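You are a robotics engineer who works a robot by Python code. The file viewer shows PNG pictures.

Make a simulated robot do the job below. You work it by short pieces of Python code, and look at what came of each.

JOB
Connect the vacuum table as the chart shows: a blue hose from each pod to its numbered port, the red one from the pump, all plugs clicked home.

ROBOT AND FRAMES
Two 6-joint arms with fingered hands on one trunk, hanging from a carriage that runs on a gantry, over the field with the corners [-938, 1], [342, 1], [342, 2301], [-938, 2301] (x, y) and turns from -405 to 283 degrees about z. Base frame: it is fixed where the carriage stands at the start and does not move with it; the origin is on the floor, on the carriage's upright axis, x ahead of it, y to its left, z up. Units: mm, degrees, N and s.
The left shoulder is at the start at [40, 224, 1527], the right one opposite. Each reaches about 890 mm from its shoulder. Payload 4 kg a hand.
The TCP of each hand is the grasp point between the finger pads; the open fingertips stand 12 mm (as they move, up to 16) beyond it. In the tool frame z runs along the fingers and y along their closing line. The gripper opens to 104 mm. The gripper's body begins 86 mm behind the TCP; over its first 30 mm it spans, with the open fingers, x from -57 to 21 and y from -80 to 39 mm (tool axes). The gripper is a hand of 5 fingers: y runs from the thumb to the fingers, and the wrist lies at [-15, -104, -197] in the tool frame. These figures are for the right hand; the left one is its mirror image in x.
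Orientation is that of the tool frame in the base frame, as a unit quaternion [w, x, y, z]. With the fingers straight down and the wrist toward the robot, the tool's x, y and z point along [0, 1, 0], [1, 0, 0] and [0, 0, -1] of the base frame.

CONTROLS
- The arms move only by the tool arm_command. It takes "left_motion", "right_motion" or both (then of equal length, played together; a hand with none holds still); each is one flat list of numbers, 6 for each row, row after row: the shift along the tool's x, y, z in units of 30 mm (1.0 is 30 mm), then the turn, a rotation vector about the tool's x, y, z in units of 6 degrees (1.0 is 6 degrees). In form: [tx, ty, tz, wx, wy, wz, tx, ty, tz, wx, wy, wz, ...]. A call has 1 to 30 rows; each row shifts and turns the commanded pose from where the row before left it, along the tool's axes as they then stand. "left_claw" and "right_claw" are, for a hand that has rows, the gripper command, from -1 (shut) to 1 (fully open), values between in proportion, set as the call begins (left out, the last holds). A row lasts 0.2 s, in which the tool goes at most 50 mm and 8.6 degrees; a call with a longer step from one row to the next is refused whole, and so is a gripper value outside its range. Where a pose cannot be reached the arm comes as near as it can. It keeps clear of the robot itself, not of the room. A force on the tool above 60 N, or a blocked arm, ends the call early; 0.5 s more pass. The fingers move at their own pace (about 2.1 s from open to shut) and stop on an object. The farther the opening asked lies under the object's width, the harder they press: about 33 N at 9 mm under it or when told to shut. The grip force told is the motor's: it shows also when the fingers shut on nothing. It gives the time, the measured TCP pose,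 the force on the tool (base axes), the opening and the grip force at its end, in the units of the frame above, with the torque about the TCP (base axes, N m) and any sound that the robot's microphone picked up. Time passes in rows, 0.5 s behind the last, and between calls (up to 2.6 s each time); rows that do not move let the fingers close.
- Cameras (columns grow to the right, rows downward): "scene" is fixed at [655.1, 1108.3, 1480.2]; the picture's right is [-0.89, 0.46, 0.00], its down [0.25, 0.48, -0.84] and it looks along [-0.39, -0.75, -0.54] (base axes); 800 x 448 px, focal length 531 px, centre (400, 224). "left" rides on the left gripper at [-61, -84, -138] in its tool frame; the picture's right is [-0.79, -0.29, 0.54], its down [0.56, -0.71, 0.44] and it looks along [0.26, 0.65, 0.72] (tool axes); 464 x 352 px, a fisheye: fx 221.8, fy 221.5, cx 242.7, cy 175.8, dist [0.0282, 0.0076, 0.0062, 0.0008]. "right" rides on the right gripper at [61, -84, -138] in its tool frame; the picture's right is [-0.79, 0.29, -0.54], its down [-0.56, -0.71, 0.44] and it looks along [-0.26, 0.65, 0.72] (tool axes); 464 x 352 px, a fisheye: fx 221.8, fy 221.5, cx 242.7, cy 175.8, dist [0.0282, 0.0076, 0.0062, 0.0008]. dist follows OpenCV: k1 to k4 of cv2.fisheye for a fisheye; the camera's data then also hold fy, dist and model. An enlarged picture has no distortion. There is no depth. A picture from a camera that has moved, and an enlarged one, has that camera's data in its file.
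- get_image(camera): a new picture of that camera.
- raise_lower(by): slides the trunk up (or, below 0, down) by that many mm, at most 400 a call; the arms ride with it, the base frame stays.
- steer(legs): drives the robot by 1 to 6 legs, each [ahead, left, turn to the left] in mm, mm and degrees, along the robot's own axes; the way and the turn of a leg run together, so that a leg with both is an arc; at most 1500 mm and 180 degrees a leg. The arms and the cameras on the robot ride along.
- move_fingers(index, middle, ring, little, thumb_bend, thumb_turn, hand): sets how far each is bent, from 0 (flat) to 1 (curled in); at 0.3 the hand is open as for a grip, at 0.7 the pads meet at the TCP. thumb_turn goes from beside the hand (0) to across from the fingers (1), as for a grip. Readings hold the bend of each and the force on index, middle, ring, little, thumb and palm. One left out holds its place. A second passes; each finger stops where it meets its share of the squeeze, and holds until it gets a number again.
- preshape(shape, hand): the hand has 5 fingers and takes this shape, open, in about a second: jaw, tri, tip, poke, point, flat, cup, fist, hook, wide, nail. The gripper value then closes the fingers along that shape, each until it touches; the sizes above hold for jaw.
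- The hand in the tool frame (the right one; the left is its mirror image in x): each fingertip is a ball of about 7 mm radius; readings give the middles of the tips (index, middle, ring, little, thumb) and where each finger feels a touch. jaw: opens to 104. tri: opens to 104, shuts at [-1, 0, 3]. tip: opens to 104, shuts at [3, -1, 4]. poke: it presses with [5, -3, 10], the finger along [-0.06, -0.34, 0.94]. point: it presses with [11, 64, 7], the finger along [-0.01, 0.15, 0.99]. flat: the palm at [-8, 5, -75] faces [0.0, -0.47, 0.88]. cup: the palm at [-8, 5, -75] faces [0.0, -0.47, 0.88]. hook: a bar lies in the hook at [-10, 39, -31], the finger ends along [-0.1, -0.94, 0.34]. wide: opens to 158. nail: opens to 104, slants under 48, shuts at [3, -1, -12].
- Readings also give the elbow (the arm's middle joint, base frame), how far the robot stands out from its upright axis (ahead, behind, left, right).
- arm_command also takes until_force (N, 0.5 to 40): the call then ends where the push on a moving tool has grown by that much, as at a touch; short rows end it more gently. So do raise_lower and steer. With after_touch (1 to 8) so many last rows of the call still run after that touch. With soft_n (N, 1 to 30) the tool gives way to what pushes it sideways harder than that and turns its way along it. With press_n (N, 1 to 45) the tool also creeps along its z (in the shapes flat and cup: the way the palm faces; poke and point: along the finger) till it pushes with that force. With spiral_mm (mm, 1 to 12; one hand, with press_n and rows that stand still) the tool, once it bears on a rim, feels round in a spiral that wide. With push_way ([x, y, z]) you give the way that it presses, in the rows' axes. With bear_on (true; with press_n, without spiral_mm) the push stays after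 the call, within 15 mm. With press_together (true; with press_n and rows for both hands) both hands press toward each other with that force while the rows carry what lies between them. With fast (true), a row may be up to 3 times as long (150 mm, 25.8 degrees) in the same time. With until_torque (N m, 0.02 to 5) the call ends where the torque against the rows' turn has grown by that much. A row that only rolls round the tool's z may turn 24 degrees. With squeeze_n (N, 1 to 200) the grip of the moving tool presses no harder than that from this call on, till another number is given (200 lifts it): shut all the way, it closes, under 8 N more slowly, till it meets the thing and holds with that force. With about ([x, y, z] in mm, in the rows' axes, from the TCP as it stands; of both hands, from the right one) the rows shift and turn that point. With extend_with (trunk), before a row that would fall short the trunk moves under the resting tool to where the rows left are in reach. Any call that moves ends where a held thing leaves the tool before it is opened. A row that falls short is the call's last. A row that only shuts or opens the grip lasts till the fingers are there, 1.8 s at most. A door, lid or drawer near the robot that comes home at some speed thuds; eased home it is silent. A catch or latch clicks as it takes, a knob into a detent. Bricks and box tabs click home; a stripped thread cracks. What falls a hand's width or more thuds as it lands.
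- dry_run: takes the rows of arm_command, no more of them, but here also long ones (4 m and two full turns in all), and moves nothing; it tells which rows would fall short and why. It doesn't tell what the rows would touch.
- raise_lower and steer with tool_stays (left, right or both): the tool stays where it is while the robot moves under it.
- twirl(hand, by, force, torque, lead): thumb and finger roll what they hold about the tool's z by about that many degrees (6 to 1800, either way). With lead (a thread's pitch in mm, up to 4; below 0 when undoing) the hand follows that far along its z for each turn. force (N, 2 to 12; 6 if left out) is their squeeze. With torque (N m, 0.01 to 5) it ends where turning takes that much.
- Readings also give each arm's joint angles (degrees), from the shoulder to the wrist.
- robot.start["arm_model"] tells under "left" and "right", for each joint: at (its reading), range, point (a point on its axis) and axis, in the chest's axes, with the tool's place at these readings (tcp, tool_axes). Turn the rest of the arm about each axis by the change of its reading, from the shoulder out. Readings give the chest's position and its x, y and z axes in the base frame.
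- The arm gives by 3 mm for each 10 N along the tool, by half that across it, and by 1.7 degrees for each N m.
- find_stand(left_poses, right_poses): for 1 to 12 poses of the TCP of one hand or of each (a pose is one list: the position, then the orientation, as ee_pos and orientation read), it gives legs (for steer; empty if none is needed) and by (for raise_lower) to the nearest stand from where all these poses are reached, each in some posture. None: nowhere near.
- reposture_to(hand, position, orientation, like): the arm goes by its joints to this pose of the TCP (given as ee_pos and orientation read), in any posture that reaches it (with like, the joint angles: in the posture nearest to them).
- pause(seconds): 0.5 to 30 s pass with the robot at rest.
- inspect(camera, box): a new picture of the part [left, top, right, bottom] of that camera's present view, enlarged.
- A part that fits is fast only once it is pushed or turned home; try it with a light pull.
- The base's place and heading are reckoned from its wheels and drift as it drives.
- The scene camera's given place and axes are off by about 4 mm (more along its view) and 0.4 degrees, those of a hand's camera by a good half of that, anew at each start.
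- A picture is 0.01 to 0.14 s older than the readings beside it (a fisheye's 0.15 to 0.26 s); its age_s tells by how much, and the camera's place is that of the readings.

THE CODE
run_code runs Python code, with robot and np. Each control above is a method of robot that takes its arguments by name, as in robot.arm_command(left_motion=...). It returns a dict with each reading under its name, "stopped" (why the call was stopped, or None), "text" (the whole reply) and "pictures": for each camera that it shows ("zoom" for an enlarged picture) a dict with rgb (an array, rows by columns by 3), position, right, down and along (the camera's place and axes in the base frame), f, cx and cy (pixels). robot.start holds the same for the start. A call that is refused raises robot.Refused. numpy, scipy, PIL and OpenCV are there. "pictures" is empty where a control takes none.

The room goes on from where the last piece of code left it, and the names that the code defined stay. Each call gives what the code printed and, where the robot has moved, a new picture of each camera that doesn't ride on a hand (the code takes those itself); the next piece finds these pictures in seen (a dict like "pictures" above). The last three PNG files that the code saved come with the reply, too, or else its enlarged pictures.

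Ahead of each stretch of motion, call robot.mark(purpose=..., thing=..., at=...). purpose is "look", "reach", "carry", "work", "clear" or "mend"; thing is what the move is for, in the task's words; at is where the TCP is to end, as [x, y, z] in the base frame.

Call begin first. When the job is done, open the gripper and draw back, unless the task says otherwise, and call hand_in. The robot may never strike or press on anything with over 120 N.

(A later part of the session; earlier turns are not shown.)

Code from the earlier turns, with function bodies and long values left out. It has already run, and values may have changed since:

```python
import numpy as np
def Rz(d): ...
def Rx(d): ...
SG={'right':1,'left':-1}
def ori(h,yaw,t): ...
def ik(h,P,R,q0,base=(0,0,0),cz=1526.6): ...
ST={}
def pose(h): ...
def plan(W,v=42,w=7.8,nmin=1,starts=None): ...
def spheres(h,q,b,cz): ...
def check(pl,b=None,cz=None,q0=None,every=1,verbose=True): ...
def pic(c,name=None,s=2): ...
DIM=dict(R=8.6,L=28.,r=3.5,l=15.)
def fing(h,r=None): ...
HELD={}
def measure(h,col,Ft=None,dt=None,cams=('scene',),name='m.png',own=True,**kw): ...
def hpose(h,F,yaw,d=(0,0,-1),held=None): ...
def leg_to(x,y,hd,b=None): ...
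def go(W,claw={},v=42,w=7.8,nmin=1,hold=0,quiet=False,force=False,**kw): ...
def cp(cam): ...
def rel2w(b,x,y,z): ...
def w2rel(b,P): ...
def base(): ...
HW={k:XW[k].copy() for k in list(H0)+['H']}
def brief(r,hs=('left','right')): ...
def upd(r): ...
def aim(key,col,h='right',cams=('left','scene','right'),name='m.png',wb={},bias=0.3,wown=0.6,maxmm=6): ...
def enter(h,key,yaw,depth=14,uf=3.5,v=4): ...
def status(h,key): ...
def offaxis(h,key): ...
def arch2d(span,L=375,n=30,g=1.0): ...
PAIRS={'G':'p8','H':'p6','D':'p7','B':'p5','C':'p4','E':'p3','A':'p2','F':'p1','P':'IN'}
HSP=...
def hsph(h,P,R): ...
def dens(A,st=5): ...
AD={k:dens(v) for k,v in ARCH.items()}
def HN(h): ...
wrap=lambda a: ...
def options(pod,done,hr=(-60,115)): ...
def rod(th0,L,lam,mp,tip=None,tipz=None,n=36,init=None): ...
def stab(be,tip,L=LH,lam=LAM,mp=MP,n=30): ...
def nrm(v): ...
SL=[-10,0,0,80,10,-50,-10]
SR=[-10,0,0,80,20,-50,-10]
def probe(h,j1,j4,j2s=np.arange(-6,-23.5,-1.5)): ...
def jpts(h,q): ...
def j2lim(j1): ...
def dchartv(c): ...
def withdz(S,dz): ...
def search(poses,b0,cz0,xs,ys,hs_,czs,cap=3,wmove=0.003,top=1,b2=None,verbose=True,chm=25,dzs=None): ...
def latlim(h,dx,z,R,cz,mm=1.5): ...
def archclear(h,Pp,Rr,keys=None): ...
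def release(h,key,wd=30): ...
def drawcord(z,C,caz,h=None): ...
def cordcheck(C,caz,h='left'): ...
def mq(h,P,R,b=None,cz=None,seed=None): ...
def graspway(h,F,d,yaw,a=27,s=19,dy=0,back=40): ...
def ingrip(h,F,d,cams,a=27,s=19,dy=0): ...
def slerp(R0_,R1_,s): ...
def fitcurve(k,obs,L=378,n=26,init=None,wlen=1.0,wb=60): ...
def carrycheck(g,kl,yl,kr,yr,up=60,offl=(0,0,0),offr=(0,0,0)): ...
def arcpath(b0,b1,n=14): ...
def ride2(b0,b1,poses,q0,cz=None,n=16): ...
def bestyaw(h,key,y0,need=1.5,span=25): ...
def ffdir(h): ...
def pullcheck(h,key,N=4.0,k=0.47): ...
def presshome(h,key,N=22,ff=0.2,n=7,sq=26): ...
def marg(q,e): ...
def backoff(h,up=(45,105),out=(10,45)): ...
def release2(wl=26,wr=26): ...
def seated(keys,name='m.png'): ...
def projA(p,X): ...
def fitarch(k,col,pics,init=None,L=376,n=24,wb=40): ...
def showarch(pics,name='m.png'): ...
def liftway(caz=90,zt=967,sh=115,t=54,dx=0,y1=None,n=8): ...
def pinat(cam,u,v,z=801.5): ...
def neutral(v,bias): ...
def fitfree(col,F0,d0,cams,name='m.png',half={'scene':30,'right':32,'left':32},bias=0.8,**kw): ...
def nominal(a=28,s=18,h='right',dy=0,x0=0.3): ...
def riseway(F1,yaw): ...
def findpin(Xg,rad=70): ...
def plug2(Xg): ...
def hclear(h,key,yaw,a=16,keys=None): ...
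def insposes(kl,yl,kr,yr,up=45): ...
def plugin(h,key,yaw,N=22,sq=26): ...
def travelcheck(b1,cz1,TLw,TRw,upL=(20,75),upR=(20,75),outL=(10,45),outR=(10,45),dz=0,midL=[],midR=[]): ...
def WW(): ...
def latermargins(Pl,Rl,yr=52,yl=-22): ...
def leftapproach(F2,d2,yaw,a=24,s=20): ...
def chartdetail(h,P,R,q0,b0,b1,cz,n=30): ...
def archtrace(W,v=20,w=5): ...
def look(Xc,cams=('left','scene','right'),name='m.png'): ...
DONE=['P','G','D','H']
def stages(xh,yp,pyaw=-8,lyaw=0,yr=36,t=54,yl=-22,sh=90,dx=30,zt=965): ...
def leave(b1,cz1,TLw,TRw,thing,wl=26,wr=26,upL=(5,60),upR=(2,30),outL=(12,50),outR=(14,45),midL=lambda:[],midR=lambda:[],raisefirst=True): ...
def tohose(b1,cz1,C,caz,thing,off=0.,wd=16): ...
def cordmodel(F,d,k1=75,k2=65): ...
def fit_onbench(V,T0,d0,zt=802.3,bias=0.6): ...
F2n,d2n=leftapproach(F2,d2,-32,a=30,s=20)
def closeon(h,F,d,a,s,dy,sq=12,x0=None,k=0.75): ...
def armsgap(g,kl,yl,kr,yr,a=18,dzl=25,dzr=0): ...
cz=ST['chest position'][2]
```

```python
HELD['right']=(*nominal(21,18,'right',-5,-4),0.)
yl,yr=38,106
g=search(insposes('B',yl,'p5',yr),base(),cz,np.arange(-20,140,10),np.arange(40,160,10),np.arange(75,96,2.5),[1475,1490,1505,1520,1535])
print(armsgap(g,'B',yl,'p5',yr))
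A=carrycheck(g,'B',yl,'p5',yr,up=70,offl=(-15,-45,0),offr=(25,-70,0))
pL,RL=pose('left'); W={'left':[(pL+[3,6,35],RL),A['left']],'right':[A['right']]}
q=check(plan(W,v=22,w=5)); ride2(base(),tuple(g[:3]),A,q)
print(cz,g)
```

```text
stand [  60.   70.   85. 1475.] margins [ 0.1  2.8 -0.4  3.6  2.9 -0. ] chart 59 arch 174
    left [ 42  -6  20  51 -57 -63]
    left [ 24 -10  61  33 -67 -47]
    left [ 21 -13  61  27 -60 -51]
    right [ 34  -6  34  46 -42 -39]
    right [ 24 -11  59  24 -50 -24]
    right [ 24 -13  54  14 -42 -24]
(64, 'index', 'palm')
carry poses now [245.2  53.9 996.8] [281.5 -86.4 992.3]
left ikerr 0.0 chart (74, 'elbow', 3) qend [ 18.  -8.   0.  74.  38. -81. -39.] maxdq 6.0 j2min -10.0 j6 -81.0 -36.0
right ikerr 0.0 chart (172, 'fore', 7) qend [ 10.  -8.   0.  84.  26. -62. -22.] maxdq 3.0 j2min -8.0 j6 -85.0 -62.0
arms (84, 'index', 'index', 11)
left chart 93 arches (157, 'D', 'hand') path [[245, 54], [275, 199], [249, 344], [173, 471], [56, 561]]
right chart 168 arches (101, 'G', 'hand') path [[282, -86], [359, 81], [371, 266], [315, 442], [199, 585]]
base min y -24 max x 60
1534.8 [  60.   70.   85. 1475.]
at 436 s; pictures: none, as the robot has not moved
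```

```python
via=(-110,58,30); b1=(62,78,85); g=np.array([62,78,85,1480.])
A=carrycheck(g,'B',yl,'p5',yr,up=55,offl=(-15,-35,0),offr=(20,-55,0))
W={'left':[(pL+[3,6,35],RL),A['left']],'right':[A['right']]}
q=check(plan(W,v=22,w=5)); ride2(base(),via,A,q)
A2={h:(rel2w(via,*w2rel(base(),A[h][0])),Rz(via[2]-base()[2])@A[h][1]) for h in A}; ride2(via,b1,A2,q)
A3={h:(rel2w(b1,*w2rel(base(),A[h][0]))-[0,0,cz-1480],Rz(b1[2]-base()[2])@A[h][1]) for h in A}
print({h:(A3[h][0],archclear(h,[A3[h][0]],[A3[h][1]])) for h in A})
```

```text
carry poses now [247.   56.  976.8] [287.9 -78.8 972.3]
left ikerr 0.0 chart (74, 'elbow', 3) qend [ 20.  -8.   0.  69.  39. -78. -41.] maxdq 7.0 j2min -10.0 j6 -78.0 -36.0
right ikerr 0.0 chart (171, 'fore', 6) qend [ 12.  -9.   0.  78.  27. -58. -24.] maxdq 4.0 j2min -9.0 j6 -85.0 -58.0
arms (81, 'index', 'index', 10)
left chart 128 arches (234, 'G', 'hand') path [[247, 56], [272, 126], [288, 198], [294, 272], [290, 346]]
right chart 141 arches (449, 'G', 'hand') path [[288, -79], [330, -3], [362, 78], [383, 163], [393, 250]]
base min y 8 max x -110
left chart 88 arches (130, 'H', 'hand') path [[290, 346], [254, 422], [201, 487], [133, 538], [56, 571]]
right chart 154 arches (82, 'G', 'hand') path [[393, 250], [377, 353], [336, 449], [274, 533], [194, 600]]
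base min y 46 max x 62
{'left': (array([ 55.8, 570.8, 922. ]), (142, 'H', 0)), 'right': (array([193.7, 600.2, 917.5]), (68, 'H', 0))}
at 436 s; pictures: none, as the robot has not moved
```

```python
def drive2(*bs):
    b=base(); legs=[]
    for b_ in bs: legs.append(leg_to(*b_,b=b)); b=b_
    r=upd(robot.steer(legs=legs)); brief(r); print('t',r['time_s'],'base',r['robot x, y, heading'],r['chest position']); return r
robot.mark(purpose='carry',thing='blue hose for pod B and port 5',at=[float(x) for x in A3['right'][0]])
r=go(W,v=22,w=5); fing('left',r); fing('right',r)
r=drive2(via,b1)
r=upd(robot.raise_lower(by=float(1480-ST['chest position'][2]))); brief(r); fing('left',r); fing('right',r)
pic('left','l.png',2); pic('right','r.png',2)
```

```text
10 rows, t 438.9
left pos [245.2, 56.8, 975.2] F [-0.3, -0.1, 0.3] M [0.0, 0.0, 0.03] w 8.9 g 12.4
right pos [288.6, -78.8, 971.7] F [0.0, -0.9, -0.5] M [0.01, 0.01, 0.0] w 2.8 g 12.6
left bend [0.67, 0.68, 1.0, 1.0, 0.66, 1.0] ff [5.7, 4.8, 0.0, 0.0, 9.8, 0.1] tips [-6.0, 11.3, 3.9] [-0.6, -13.0, 3.0] touch [[-5.9, 7.3, 3.8], [7.1, 7.2, 7.5], None, None, [-0.9, -7.6, 4.3]]
right bend [0.72, 0.67, 1.0, 1.0, 0.66, 1.0] ff [4.5, 9.3, 0.0, 0.0, 10.3, 0.1] tips [4.9, -1.3, 2.8] [0.9, -12.5, 2.6] touch [[2.3, -0.4, -1.8], [-7.7, 5.1, 3.6], None, None, [-1.3, -6.8, 3.4]]
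left pos [45.8, 573.7, 974.9] F [0.5, -0.5, 0.1] M [-0.01, 0.03, 0.0] w 7.5 g 11.9
right pos [184.2, 608.4, 970.9] F [0.3, 0.9, 0.2] M [0.01, 0.01, -0.01] w 3.6 g 12.6
t 443.4 base [64.5, 80.5, 86.0] [61.3, 82.7, 1535.1]
left pos [46.4, 573.1, 920.5] F [0.7, -0.3, 0.2] M [0.0, 0.0, -0.03] w 6.9 g 12.3
right pos [186.0, 608.2, 917.3] F [-0.1, 0.5, -0.3] M [0.0, 0.05, -0.06] w 3.1 g 11.7
left bend [0.68, 0.69, 1.0, 1.0, 0.67, 1.0] ff [5.9, 9.4, 0.0, 0.0, 10.8, 0.0] tips [-6.6, 10.6, 4.4] [-1.0, -12.2, 3.4] touch [[-4.3, 7.7, 3.8], [6.5, 5.9, 5.3], None, None, [-1.1, -7.3, 2.7]]
right bend [0.72, 0.69, 1.0, 1.0, 0.66, 1.0] ff [0.0, 9.6, 0.0, 0.1, 10.9, 0.1] tips [5.1, -3.6, 1.5] [-0.2, -13.5, 3.4] touch [None, [-7.8, 5.2, 4.0], None, None, [-0.8, -8.3, 2.9]]
at 445 s; pictures: scene, l.png, r.png
```

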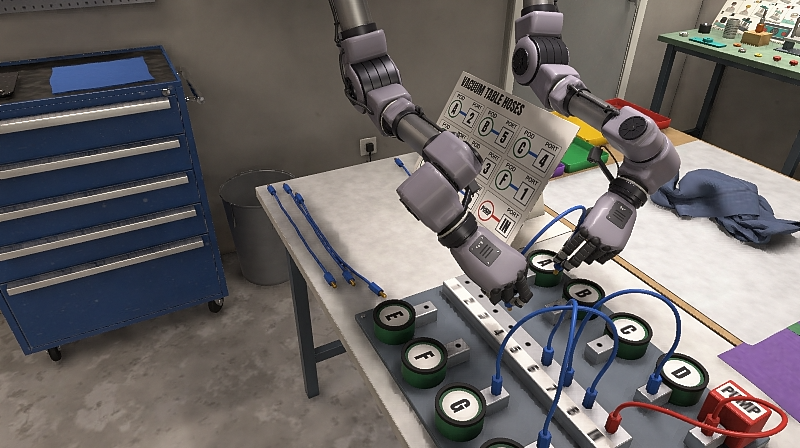

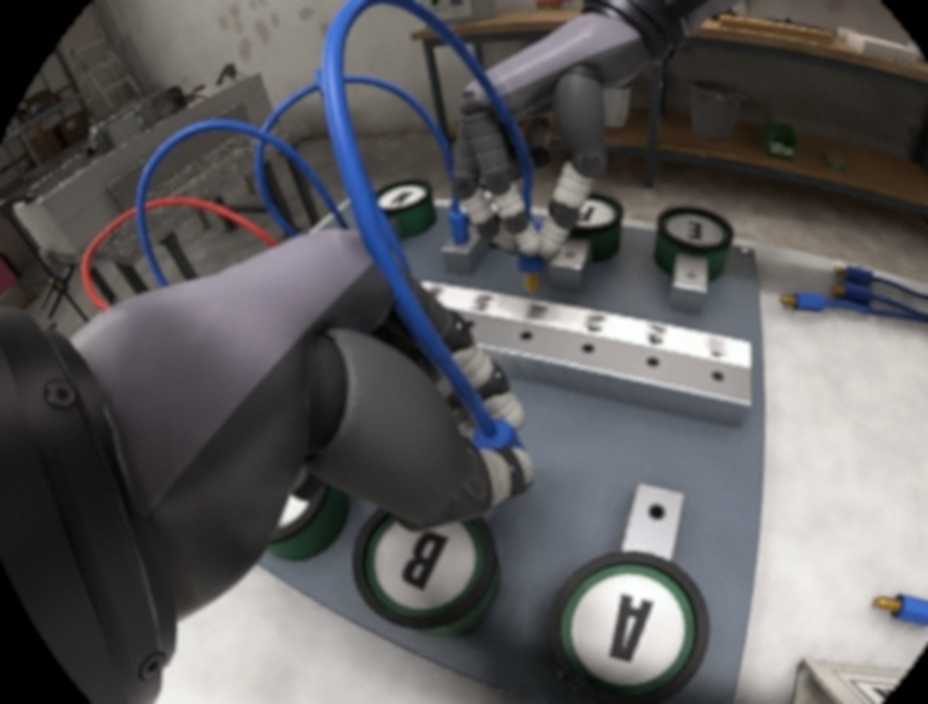

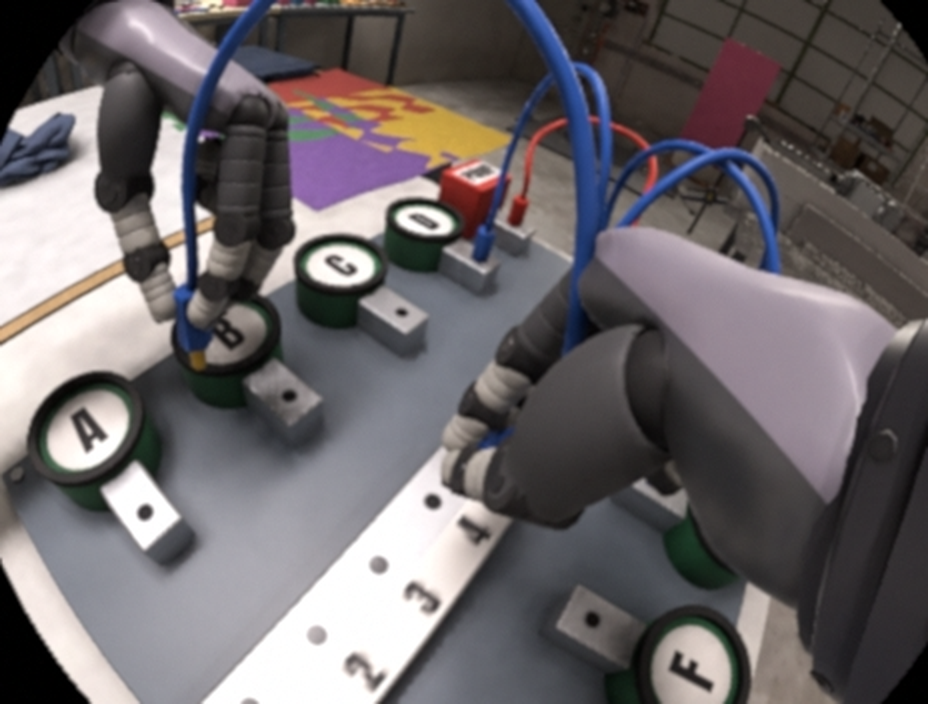

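```python
HELD['right']=(*nominal(12,17,'right',-5,-5),0.)
F,d=measure('right','blue',cams=('left','scene'),bias=0.3,wp=4,name='m.png')
F,d=measure('left','blue',cams=('right','scene'),bias=0.3,wp=4,name='a.png')
```

```text
right F [185.1 608.2 892.1] d [-24.  -3. -97.] tip [181.6 607.7 877.3] | tool F [-8.3 -2.  23.7] d [-13.  -5.  99.] a=7.6 roll 65 score 324
left F [ 48.3 570.1 895.2] d [  7. -17. -98.] tip [ 49.4 567.6 880.2] | tool F [ 8.6 -1.5 24. ] d [30. -9. 95.] a=17.6 roll -1 score 886
at 445 s; pictures: m.png, a.png
```

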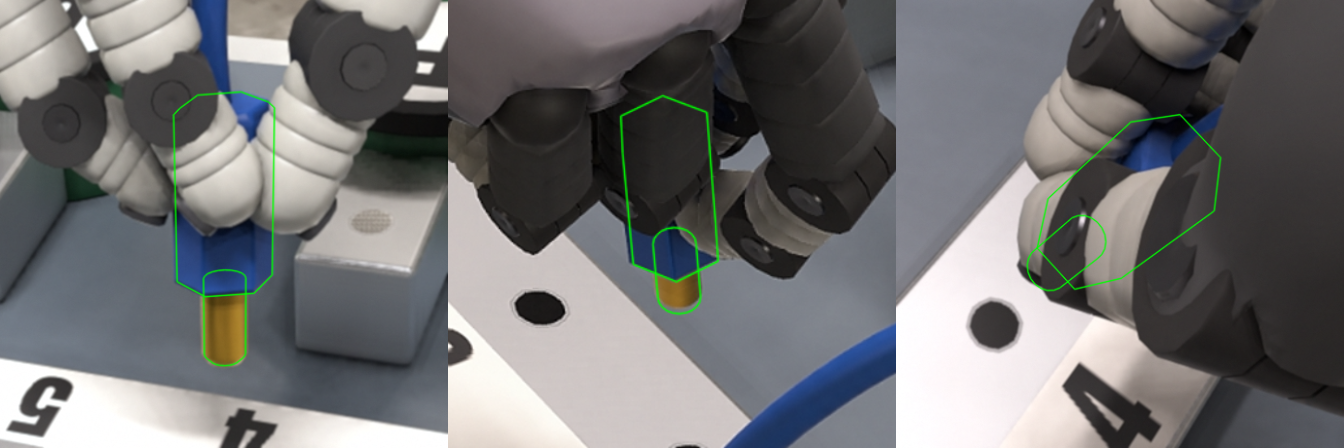

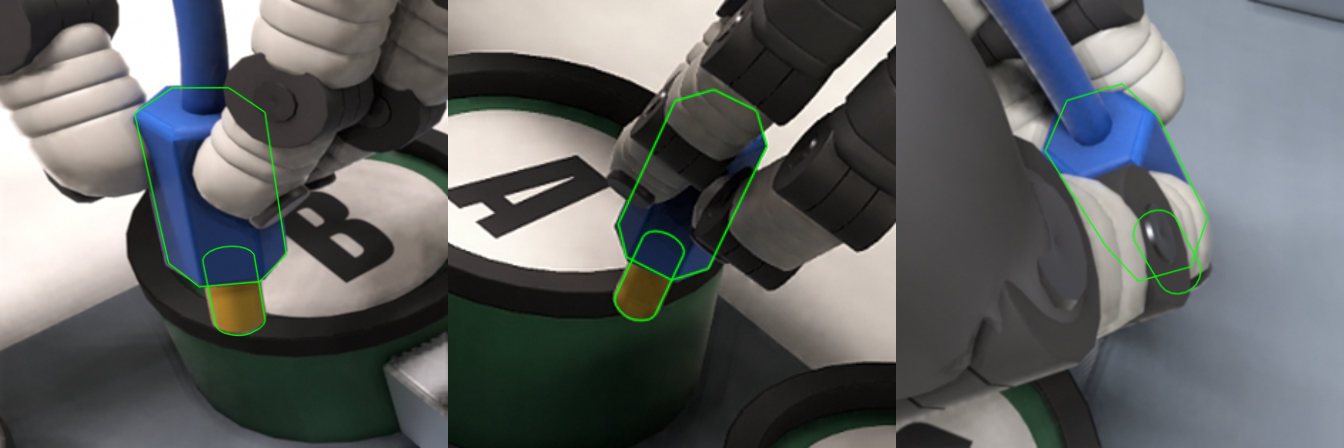

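```python
print(base(),ST['chest position'])
for y in (95,100,106,112,118,124):
    o=[]
    for dz in (24,14,0,-7):
        P,R=hpose('right',HW['p5']+[0,0,dz],y); o.append((mq('right',P,R),archclear('right',[P],[R])[0]))
    print('R',y,o)
for y in (20,26,32,38,44):
    print('L',y,[mq('left',*hpose('left',HW['B']+[0,0,dz],y)) for dz in (24,14,0,-7)])
```

```text
(60.7, 82.5, 86.08378696615925) [60.7, 82.5, 1480.1]
R 95 [(-4.9, 6), (-4.4, 4), (-3.6, 2), (-3.1, 1)]
R 100 [(-3.7, 6), (-3.2, 3), (-2.4, 1), (-1.9, 0)]
R 106 [(-2.2, 7), (-1.6, 4), (-0.8, 1), (-0.3, 0)]
R 112 [(-0.4, 8), (0.1, 5), (0.9, 2), (1.4, 1)]
R 118 [(1.3, 9), (1.9, 7), (2.7, 4), (3.2, 3)]
R 124 [(3.1, 7), (3.7, 4), (4.5, 2), (5.1, 2)]
L 20 [4.3, 2.4, -4.5, -8.5]
L 26 [5.2, 5.4, 3.2, 1.1]
L 32 [3.4, 4.1, 5.1, 4.8]
L 38 [1.7, 2.3, 3.2, 3.8]
L 44 [-0.1, 0.5, 1.3, 1.8]
at 445 s; pictures: none, as the robot has not moved
```

```python
yr,yl=118.,34.
W={'right':[hpose('right',HW['p5']+[3,-14,DIM['l']+20],115),hpose('right',HW['p5']+[0,0,DIM['l']+7],yr)],'left':[hpose('left',HW['B']+[-4,-4,DIM['l']+22],yl),hpose('left',HW['B']+[0,0,DIM['l']+9],yl)]}
q=archtrace(W,v=16,w=4)
robot.mark(purpose='carry',thing='blue hose for pod B and port 5',at=[float(x) for x in W['right'][-1][0]])
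r=go(W,v=16,w=4); fing('right',r); fing('left',r)
F,d=aim('p5','blue','right')
```

```text
right ikerr 0.0 chart (276, 'cam', 5) qend [ 24. -12.   0.  56.  18. -49. -36.] maxdq 6.0 j2min -13.0 j6 -58.0 -49.0
left ikerr 0.0 chart (37, 'elbow', 0) qend [ 25. -11.   0.  55.  35. -66. -54.] maxdq 4.0 j2min -11.0 j6 -78.0 -66.0
arms (49, 'index', 'index', 6)
right [(58, 'H'), (57, 'H'), (54, 'H'), (49, 'H'), (42, 'H'), (32, 'H'), (21, 'H'), (13, 'H'), (9, 'H')]
left [(148, 'H'), (146, 'H'), (141, 'H'), (135, 'H'), (127, 'H'), (118, 'H'), (110, 'H'), (105, 'H'), (104, 'H')]
Traceback (most recent call last):
  File "code248", line 5, in <module>
    r=go(W,v=16,w=4); fing('right',r); fing('left',r)
  File "code45", line 8, in go
    if 'fall short' in t: raise RuntimeError('not moved: '+' '.join(l for l in t.split('\n') if 'fingertips' not in l))
                          ^^^^^^^^^^^^^^^^^^^^^^^^^^^^^^^^^^^^^^^^^^^^^^^^^^^^^^^^^^^^^^^^^^^^^^^^^^^^^^^^^^^^^^^^^^^^^
RuntimeError: not moved: right hand would fall short: row 4, 5 (row 4: the arm would meet the robot's body; short by 8.0 mm and 3.0 degrees; another posture of the arm reaches the last pose; with extend_with the robot looks for a place from which the rows are in reach)
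at 445 s; pictures: scene
```

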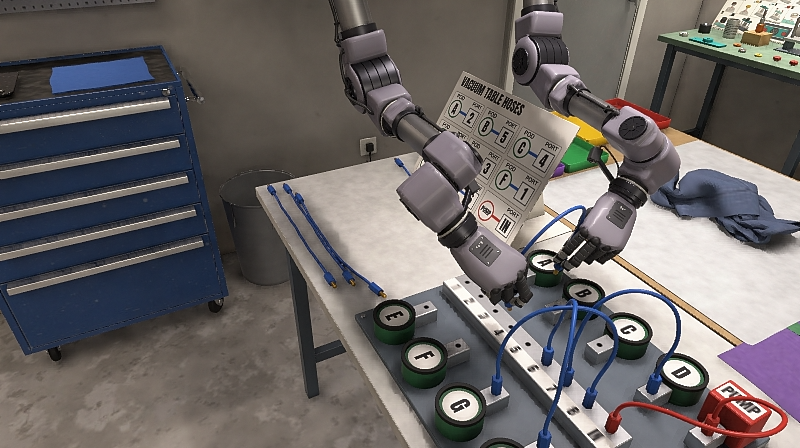

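```python
yr=119.
W={'right':[hpose('right',HW['p5']+[5,-16,DIM['l']+17],118,d=(-0.11,-0.02,-1)),hpose('right',HW['p5']+[0,0,DIM['l']+7],yr)],'left':[hpose('left',HW['B']+[-4,-4,DIM['l']+22],yl),hpose('left',HW['B']+[0,0,DIM['l']+9],yl)]}
q=archtrace(W,v=16,w=4)
r=go(W,v=16,w=4); fing('right',r); fing('left',r)
F,d=aim('p5','blue','right')
```

```text
right ikerr 0.0 chart (278, 'thumb', 0) qend [ 24. -12.   0.  55.  19. -50. -37.] maxdq 5.0 j2min -12.0 j6 -58.0 -50.0
left ikerr 0.0 chart (37, 'elbow', 0) qend [ 25. -11.   0.  55.  35. -66. -54.] maxdq 4.0 j2min -11.0 j6 -78.0 -66.0
arms (50, 'index', 'index', 7)
right [(58, 'H'), (55, 'H'), (47, 'H'), (37, 'H'), (26, 'H'), (16, 'H'), (12, 'H'), (8, 'H')]
left [(148, 'H'), (145, 'H'), (140, 'H'), (132, 'H'), (122, 'H'), (111, 'H'), (106, 'H'), (104, 'H')]
7 rows, t 446.6
right pos [170.0, 655.7, 886.3] F [0.3, 0.1, -0.8] M [0.01, 0.05, 0.02] w 3.0 g 8.4
left pos [71.4, 605.6, 887.4] F [-0.8, -0.1, -0.7] M [0.0, -0.06, 0.01] w 7.1 g 12.4
right bend [0.72, 0.69, 1.0, 1.0, 0.66, 1.0] ff [0.1, 7.6, 0.0, 0.0, 8.2, 0.1] tips [5.6, -2.3, 2.5] [-0.2, -13.5, 3.4] touch [None, [-7.4, 5.2, 4.4], None, None, [-0.5, -8.3, 2.7]]
left bend [0.69, 0.68, 1.0, 1.0, 0.67, 1.0] ff [5.9, 10.6, 0.1, 0.1, 10.5, 0.0] tips [-6.1, 9.5, 4.3] [0.0, -12.2, 3.0] touch [[-3.5, 8.2, 3.3], [6.4, 7.9, 5.7], None, None, [-0.1, -6.6, 3.4]]
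  left hole shift -0.1 0.3 q 1.00
  scene hole shift -0.0 0.1 q 1.00
  right hole shift -1.2 0.6 q 0.63 unused
tip-hole [-0.5  0.   6.9] d [  -5.    1. -100.] | tool F [-8.8 -3.9 23.3] a=5.2 dy -1 score 405
at 448 s; pictures: scene, m.png
```

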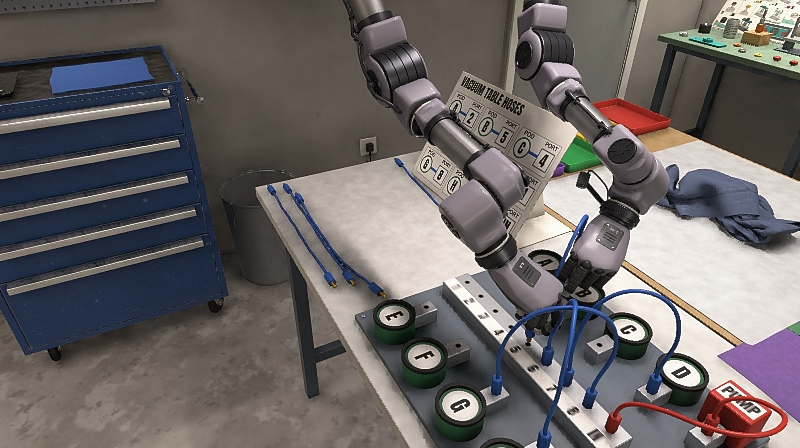

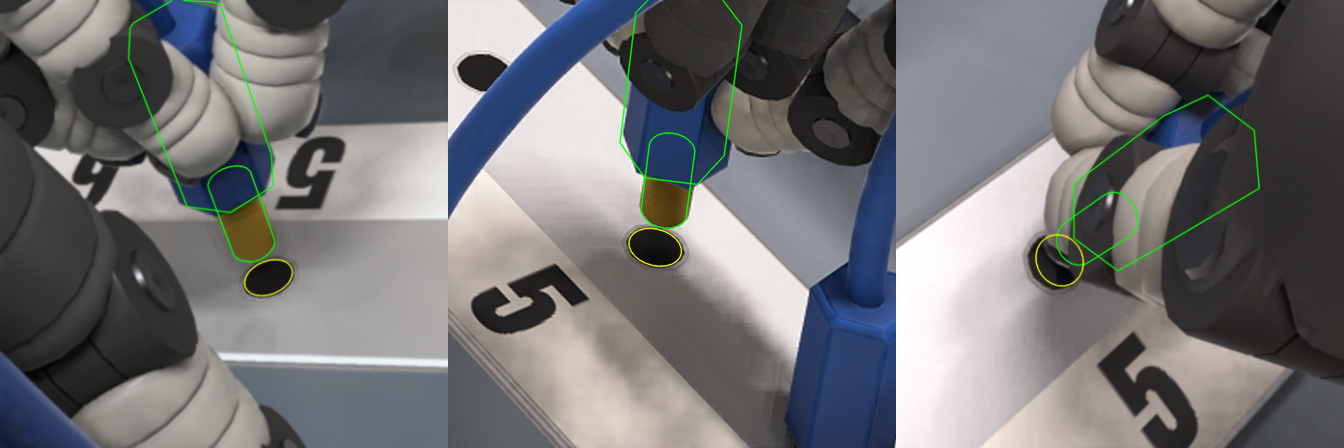

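```python
print([(y,[mq('right',*hpose('right',HW['p5']+[0,0,dz],y)) for dz in (19,14,0,-7)]) for y in (119,122)])
ok=plugin('right','p5',121.)
print(ok)
```

```text
[(119, [0.6, 0.9, 1.7, 2.2]), (122, [1.4, 1.7, 2.6, 3.1])]
7 rows, t 449.8
STOPPED: stopped in row 7 (right hand): the force on the tool changed by as much as was asked; the commanded pose now lies on the row's line, as far along as the tool got
right pos [167.6, 654.5, 872.4] F [0.6, 0.4, 1.1] M [0.0, 0.06, 0.01] w 1.8 g 11.2
t 449.8 {'ee_pos': [167.6, 654.5, 872.4], 'contact_force': [0.6, 0.4, 1.1], 'moment': [0.0, 0.06, 0.01], 'gripper_width': 1.8, 'grasp_force': 11.2, 'finger forces': [0.1, 8.8, 0.1, 0.0, 9.7, 0.0]} | heard: None
  rigid model: gap 8.5 axis at hole [-0.7 -1.3] d [   0.   -0. -100.] moment at hole [-2.  9.  1.] Ncm
** heard snap at 451.6
t 451.6 {'ee_pos': [168.4, 657.2, 860.4], 'contact_force': [-1.3, -5.0, 20.5], 'mean force': [-1.14, -3.39, 16.16], 'moment': [0.02, -0.08, 0.0], 'gripper_width': 1.3, 'grasp_force': 26.3, 'finger forces': [0.0, 19.0, 0.1, 0.0, 32.8, 0.0]} | heard: snap
  rigid model: gap -3.4 axis at hole [0.1 1.5] d [   1.    0. -100.] moment at hole [16.  4.  4.] Ncm
right bend [0.73, 0.7, 1.0, 1.0, 0.66, 1.0] ff [0.0, 19.0, 0.1, 0.0, 32.8, 0.0] tips [5.3, -4.6, 1.0] [1.6, -11.6, 3.6] touch [None, [-8.1, 4.3, 2.7], None, None, [-0.2, -8.1, 1.9]]
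t 453.6 {'ee_pos': [168.8, 655.2, 863.3], 'contact_force': [1.4, -0.3, -0.1], 'mean force': [1.37, 0.25, -0.84], 'moment': [0.07, 0.04, -0.01], 'gripper_width': 0.0, 'grasp_force': 17.9, 'finger forces': [0.0, 13.8, 0.1, 0.0, 19.2, 0.0]} | heard: None
  rose 2.9
True
at 454 s; pictures: scene, a.png
```

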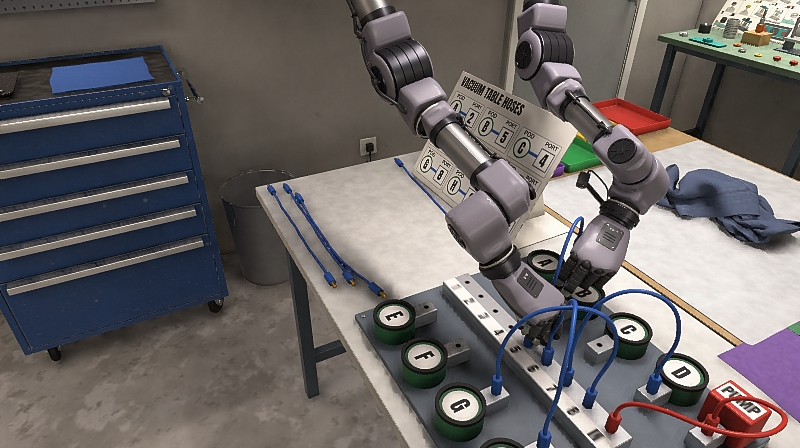

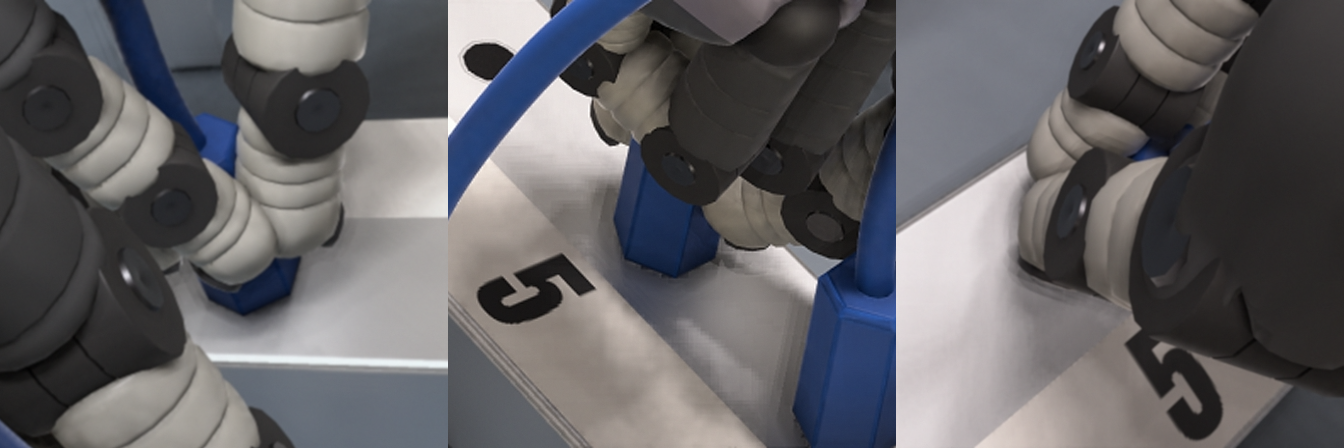

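```python
F,d=aim('B','blue','left',cams=('right','scene','left'))
print([(y,[mq('left',*hpose('left',HW['B']+[0,0,dz],y)) for dz in (19,14,0,-7)]) for y in (28,31,34)])
```

```text
right hole shift -0.6 0.8 q 0.58
  scene hole shift 6.0 -4.0 q 0.09 unused
  left hole shift 0.1 0.7 q 0.73 unused
tip-hole [ 4.1 -2.   9.6] d [ 11.  -9. -99.] | tool F [ 5.8  0.2 22.5] a=10.3 dy -3 score 139
[(28, [0.5, 0.8, 1.7, 2.3]), (31, [-0.3, -0.0, 0.9, 1.4]), (34, [-1.2, -0.9, 0.0, 0.5])]
at 458 s; pictures: m.png
```

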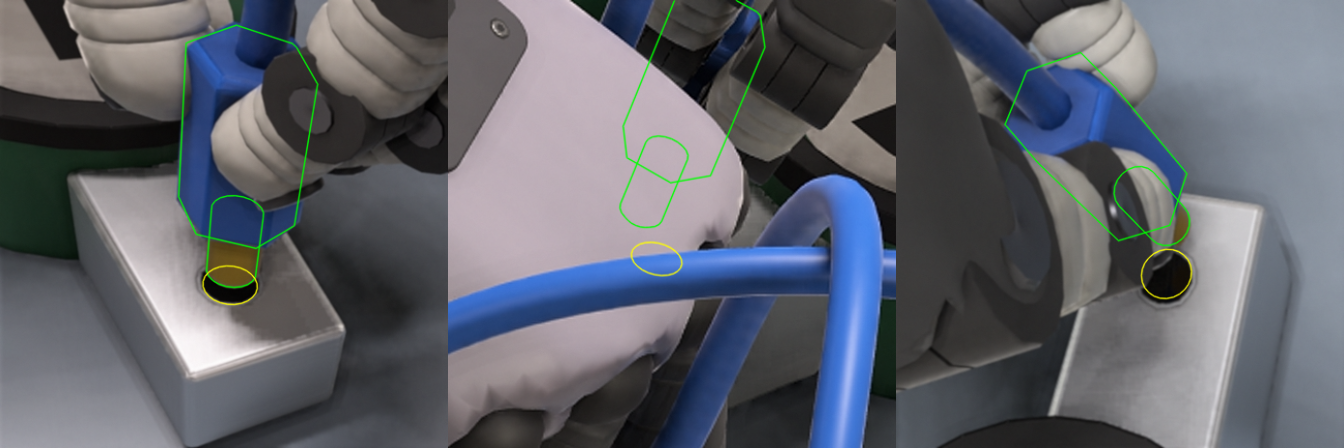

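```python
yl=27.
W={'left':[hpose('left',HW['B']+[0,0,DIM['l']+4.5],yl)],'right':[pose('right')]}
check(plan({'left':W['left']},v=10,w=4)); 
r=go({'left':W['left']},v=8,w=3.5); fing('left',r)
F,d=aim('B','blue','left',cams=('right','left'))
```

```text
left ikerr 0.0 chart (60, 'elbow', 0) qend [ 25. -13.   0.  55.  29. -66. -61.] maxdq 2.0 j2min -13.0 j6 -66.0 -66.0
4 rows, t 460.4
left pos [73.1, 605.1, 884.1] F [0.5, 0.9, -0.6] M [0.03, -0.01, 0.03] w 6.9 g 11.8
left bend [0.7, 0.68, 1.0, 1.0, 0.67, 1.0] ff [8.0, 11.0, 0.0, 0.1, 10.2, 0.0] tips [-6.1, 8.8, 2.5] [-0.1, -9.9, 3.1] touch [[-3.7, 6.8, 2.8], [6.3, 8.2, 4.3], None, None, [0.1, -5.9, 2.6]]
  right hole shift -0.6 0.7 q 0.67
  left hole shift -1.0 1.6 q 0.57 unused
tip-hole [0.4 0.1 4.2] d [   3.   -2. -100.] | tool F [ 6.1 -1.8 24.1] a=7.9 dy -2 score 363
at 460 s; pictures: scene, m.png
```

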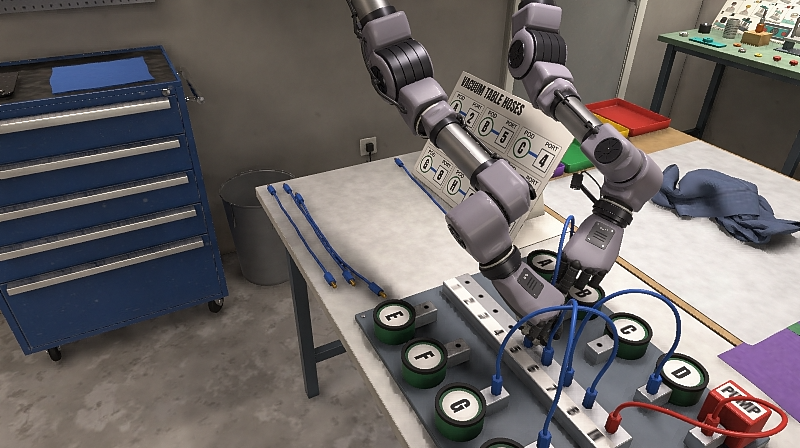

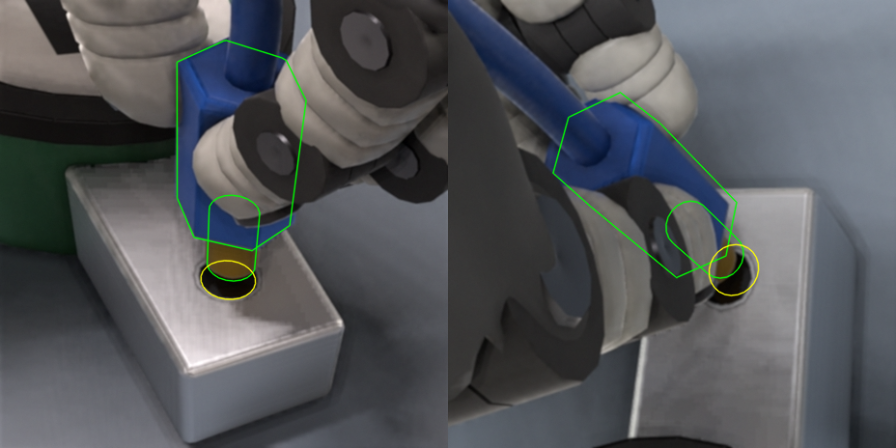

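```python
print([(y,[mq('left',*hpose('left',HW['B']+[0,0,dz],y)) for dz in (17,10,0,-7)]) for y in (21,24,27)])
ok=plugin('left','B',24.)
print(ok)
```

```text
[(21, [0.6, 1.1, 1.8, 2.4]), (24, [-0.1, 0.3, 1.0, 1.5]), (27, [-0.9, -0.5, 0.2, 0.7])]
7 rows, t 462.3
STOPPED: stopped in row 7 (left hand): the force on the tool changed by as much as was asked; the commanded pose now lies on the row's line, as far along as the tool got
left pos [71.5, 602.9, 874.7] F [-0.7, 1.1, -2.8] M [0.06, -0.04, -0.03] w 7.0 g 12.1
t 462.3 {'ee_pos': [71.5, 602.9, 874.7], 'contact_force': [-0.7, 1.1, -2.8], 'moment': [0.06, -0.04, -0.03], 'gripper_width': 7.0, 'grasp_force': 12.1, 'finger forces': [8.0, 12.1, 0.0, 0.1, 10.1, 0.0]} | heard: None
  rigid model: gap 10.1 axis at hole [-2.4 -1.2] d [  -0.   -1. -100.] moment at hole [ 3. -7. -3.] Ncm
** heard snap at 464.2
t 464.2 {'ee_pos': [73.7, 604.7, 862.6], 'contact_force': [-1.8, -0.6, 13.0], 'mean force': [-2.13, -2.82, 18.05], 'moment': [0.01, -0.09, 0.04], 'gripper_width': 6.3, 'grasp_force': 25.5, 'finger forces': [16.0, 21.2, 0.1, 0.0, 28.7, 0.0]} | heard: snap
  rigid model: gap -2.0 axis at hole [-0.2  0.8] d [   0.   -0. -100.] moment at hole [  1. -16.   4.] Ncm
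left bend [0.7, 0.68, 1.0, 1.0, 0.66, 1.0] ff [16.0, 21.2, 0.1, 0.0, 28.7, 0.0] tips [-5.7, 8.3, 3.0] [-0.2, -10.8, 2.7] touch [[-4.2, 6.6, 3.6], [5.8, 7.8, 6.4], None, None, [0.5, -6.0, 1.7]]
t 465.3 {'ee_pos': [72.7, 603.8, 863.7], 'contact_force': [-2.4, 1.6, -2.7], 'mean force': [-1.59, 2.22, -2.07], 'moment': [0.05, -0.06, 0.05], 'gripper_width': 5.1, 'grasp_force': 26.3, 'finger forces': [14.7, 21.2, 0.0, 0.0, 24.3, 0.1]} | heard: None
  rose 1.1
True
at 465 s; pictures: scene, a.png
```

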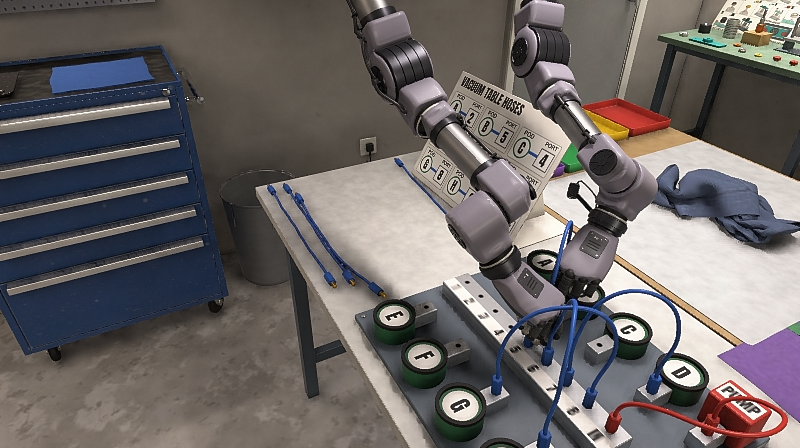

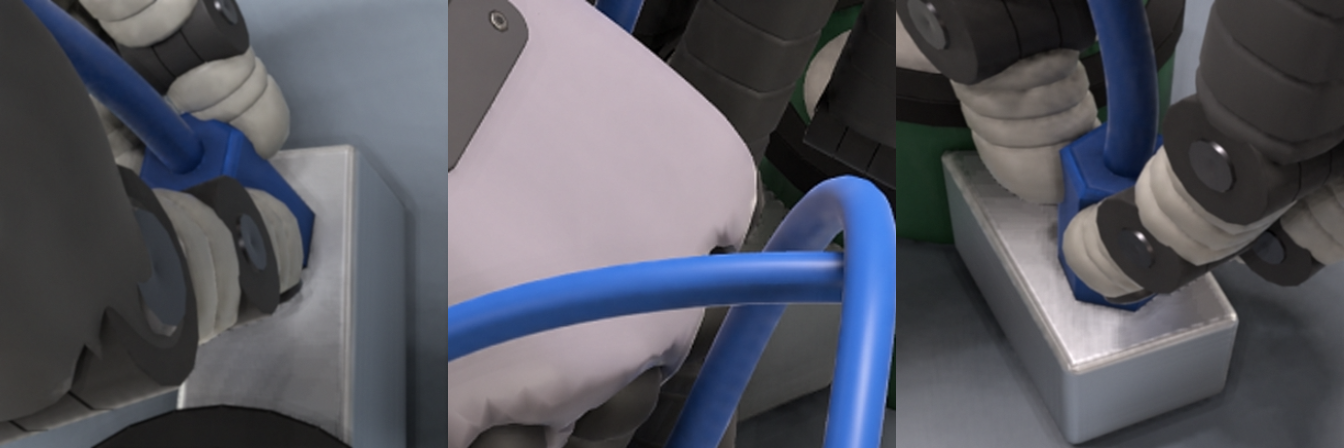

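```python
def ptpose(h,tip,yaw,t,pitch):
    R=ori(h,yaw,t)@Rx(pitch); c=np.array([SG[h]*11.,63,0]); return np.array(tip,float)-R@c,R
print(ptpose('right',[0,0,0],180,0,15)[1].round(2))
b=base(); cz=ST['chest position'][2]; res=[]
for yd in (160,200):
 for yaw in range(90,200,15):
  for t in (0,15,30):
   for pit in (0,12,24):
    m=[mq('right',*ptpose('right',[x,yd,807],yaw,t,pit),seed=SR) for x in (33,110,190)]
    res.append((min(m),yd,yaw,t,pit,m))
res.sort(reverse=True)
for x in res[:12]: print(x)
```

```text
[[-0.  -1.   0.3]
 [-1.   0.  -0. ]
 [ 0.  -0.3 -1. ]]
(-4.8, 200, 150, 30, 0, [-4.8, 6.8, 7.0])
(-5.4, 200, 135, 30, 0, [-5.4, 5.4, 5.5])
(-5.4, 160, 150, 30, 0, [-5.4, 5.8, 5.9])
(-5.5, 160, 135, 30, 0, [-5.5, 4.4, 4.5])
(-6.2, 200, 165, 30, 0, [-6.2, 4.7, 6.6])
(-6.4, 160, 120, 30, 0, [-6.4, 3.2, 3.3])
(-6.7, 160, 165, 30, 0, [-6.7, 4.7, 7.2])
(-7.3, 200, 120, 30, 0, [-7.3, 4.1, 4.2])
(-8.4, 160, 105, 30, 0, [-8.4, 2.3, 2.4])
(-9.0, 200, 180, 30, 0, [-9.0, 0.8, 3.8])
(-9.7, 160, 180, 30, 0, [-9.7, 0.5, 4.2])
(-9.9, 200, 105, 30, 0, [-9.9, 2.1, 3.1])
at 465 s; pictures: none, as the robot has not moved
```

```python
for cz_ in (1480,1450,1420):
    res=[]
    for yd in (160,200):
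     for yaw in range(105,181,15):
      for t in (10,20,30):
       for pit in (0,8):
        m=[mq('right',*ptpose('right',[x,yd,807],yaw,t,pit),seed=SR,cz=cz_) for x in (33,110,190)]
        res.append((min(m),yd,yaw,t,pit,m))
    res.sort(reverse=True); print(cz_,res[:4])
    _,yd,yaw,t,pit,m=res[0]; q,e,_=ik('right',*ptpose('right',[33,yd,807],yaw,t,pit),SR,b,cz_); print(q.round(),e)
STG=stages(195,160,-4,0,dx=20)
g=search(list(STG.values()),base(),cz,np.arange(-380,-100,15),np.arange(5,120,10),np.arange(-15,21,5),[1480,1495,1510,1525,1540,1560],chm=25,dzs=[-28,0,0,0,0])
```

```text
1480 [(-4.8, 200, 150, 30, 0, [-4.8, 6.8, 7.0]), (-5.4, 200, 135, 30, 0, [-5.4, 5.4, 5.5]), (-5.4, 160, 150, 30, 0, [-5.4, 5.8, 5.9]), (-5.5, 160, 135, 30, 0, [-5.5, 4.4, 4.5])]
[-28. -15.   0.  91.  32. -77. -71.] 8.906727045525561e-13
1450 [(-7.2, 200, 150, 30, 0, [-7.2, 6.2, 6.4]), (-7.7, 160, 135, 30, 0, [-7.7, 3.7, 3.8]), (-7.9, 200, 135, 30, 0, [-7.9, 4.8, 4.8]), (-7.9, 160, 150, 30, 0, [-7.9, 5.2, 5.2])]
[-31. -17.   0.  99.  30. -81. -70.] 3.1043627193708465e-13
1420 [(-9.9, 200, 150, 30, 0, [-9.9, 5.3, 5.8]), (-10.2, 160, 135, 30, 0, [-10.2, 3.1, 3.1]), (-10.6, 200, 135, 30, 0, [-10.6, 4.2, 4.2]), (-10.7, 160, 150, 30, 0, [-10.7, 4.6, 4.6])]
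[-34. -20.   0. 106.  28. -86. -69.] 2.6746718004752724e-13
stand [-230.   15.    0. 1510.] margins [-0.1  0.6  2.4  0.1  1.4] chart 25 arch 473
    left [  3 -11  45 -31 -13  21]
    left [ -6  -6  93  50 -52  -3]
    right [  1  -9  73  34 -59 -43]
    right [ -9 -11 119  28 -83 -25]
    left [  5 -10  67  30 -42 -37]
at 465 s; pictures: none, as the robot has not moved
```

```python
for cz_ in (1540,1565,1590):
    res=[]
    for yd in (170,):
     for yaw in range(105,181,15):
      for t in (10,20,30,38):
       for pit in (0,8):
        m=[mq('right',*ptpose('right',[x,yd,807],yaw,t,pit),seed=SR,cz=cz_) for x in (33,110,190)]
        res.append((min(m),yd,yaw,t,pit,m))
    res.sort(reverse=True); print(cz_,res[:4])
print(PAIRS, list(AD))
pics=[cp(c) for c in('scene','left','right')]; fitarch('B','blue',pics); DONE.append('B') if 'B' not in DONE else None; showarch(pics)
for h in('left','right'):
    p,R=pose(h); c,rr=hsph(h,p,R); X=AD['B'][AD['B'][:,2]>880]; D=np.linalg.norm(c[:,None]-X[None],axis=2)-rr[:,None]-3.3; i,j=np.unravel_index(D.argmin(),D.shape); print(h,D.min(),HSP[i],X[j])
print(AD['B'][::len(AD['B'])//14].round())
```

```text
1540 [(2.2, 170, 135, 38, 0, [2.2, 7.2, 7.6]), (1.6, 170, 120, 38, 0, [1.6, 6.0, 6.3]), (1.1, 170, 150, 38, 0, [1.1, 8.6, 9.0]), (0.4, 170, 105, 38, 0, [0.4, 5.1, 5.3])]
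1565 [(3.5, 170, 120, 38, 0, [3.5, 7.0, 7.4]), (3.4, 170, 135, 38, 0, [3.4, 8.2, 8.7]), (2.7, 170, 105, 38, 0, [2.7, 6.1, 6.4]), (2.1, 170, 150, 38, 0, [2.1, 9.6, 8.5])]
1590 [(5.2, 170, 105, 38, 0, [5.2, 7.5, 6.5]), (5.1, 170, 120, 38, 0, [5.1, 8.0, 6.5]), (4.5, 170, 135, 38, 0, [4.5, 7.4, 5.5]), (3.2, 170, 150, 38, 0, [3.2, 5.7, 3.3])]
{'G': 'p8', 'H': 'p6', 'D': 'p7', 'B': 'p5', 'C': 'p4', 'E': 'p3', 'A': 'p2', 'F': 'p1', 'P': 'IN'} ['G', 'H', 'D', 'B', 'C', 'E', 'A', 'F', 'P']
B cost 68 top [ 121.  635. 1017.] mid [ 121.  635. 1017.]
left -2.7948280459487362 [  0. -15. -95.  22.] [ 66.7 592.7 958.1]
right -5.641764917062486 [-10.  20. -72.  12.] [172.  671.7 938.7]
[[  72.  606.  855.]
 [  72.  604.  880.]
 [  72.  599.  904.]
 [  69.  594.  928.]
 [  67.  592.  953.]
 [  69.  598.  977.]
 [  81.  608.  996.]
 [  98.  619. 1010.]
 [ 118.  633. 1016.]
 [ 138.  648. 1014.]
 [ 155.  662. 1003.]
 [ 165.  671.  983.]
 [ 170.  674.  958.]
 [ 172.  671.  934.]
 [ 174.  663.  910.]
 [ 176.  657.  886.]
 [ 176.  656.  861.]]
at 465 s; pictures: m.png
```

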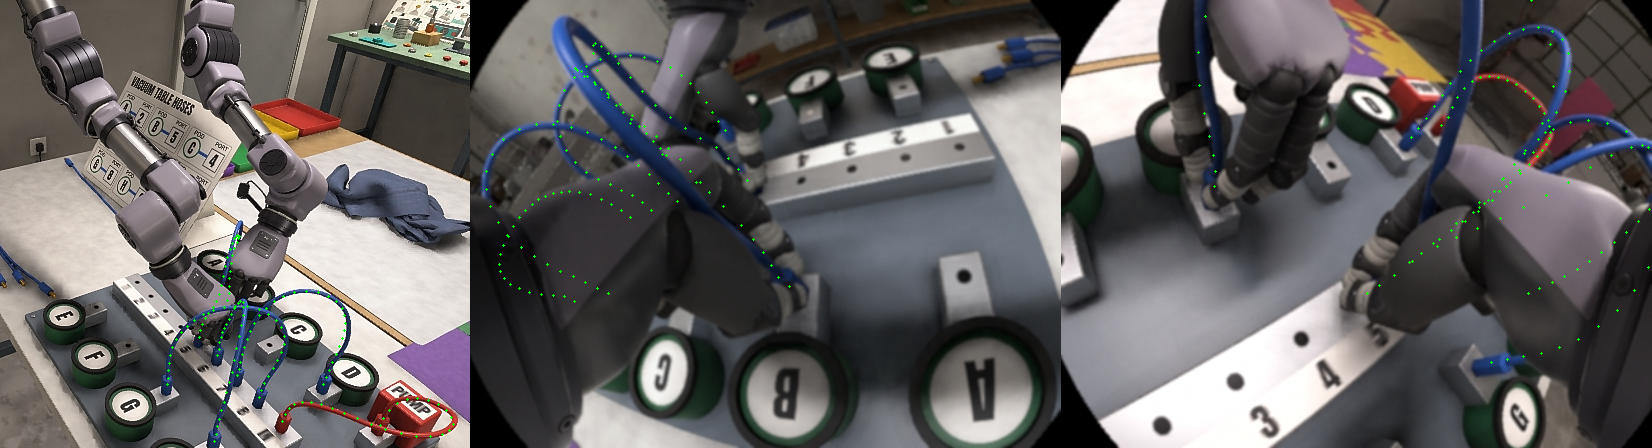

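```python
for yaw,t in ((60,30),(75,30),(90,30),(105,30),(75,38),(90,38),(90,20),(110,20)):
    print('==',yaw,t,end=' ')
    ps=[('right',*ptpose('right',[x,160,z],yaw,t,0)) for x,z in ((33,860),(33,807),(175,807),(190,900))]
    g=search(ps,(-240,10,0),1563,np.arange(-300,-150,20),np.arange(5,70,20),np.arange(0,70,5),[1563],verbose=False,chm=5)
```

```text
== 60 30 stand [-200.   65.   25. 1563.] margins [ 3.5  5.5  4.6 11.8] chart 81 arch 634
== 75 30 stand [-180.   25.   35. 1563.] margins [ 4.1  5.9  3.2 11.9] chart 117 arch 636
== 90 30 stand [-160.   25.   45. 1563.] margins [ 8.6  9.5  3.2 11.4] chart 151 arch 622
== 105 30 stand [-160.   45.   60. 1563.] margins [7.7 9.4 3.3 9.7] chart 183 arch 596
== 75 38 stand [-160.   45.   45. 1563.] margins [ 7.6  9.4  3.4 10.1] chart 126 arch 639
== 90 38 stand [-160.   45.   65. 1563.] margins [6.5 8.5 0.4 7.9] chart 159 arch 605
== 90 20 stand [-180.   65.   30. 1563.] margins [ 3.5  5.1  3.4 10.6] chart 104 arch 606
== 110 20 stand [-160.   45.   45. 1563.] margins [7.7 8.6 3.8 9.5] chart 152 arch 591
at 465 s; pictures: none, as the robot has not moved
```

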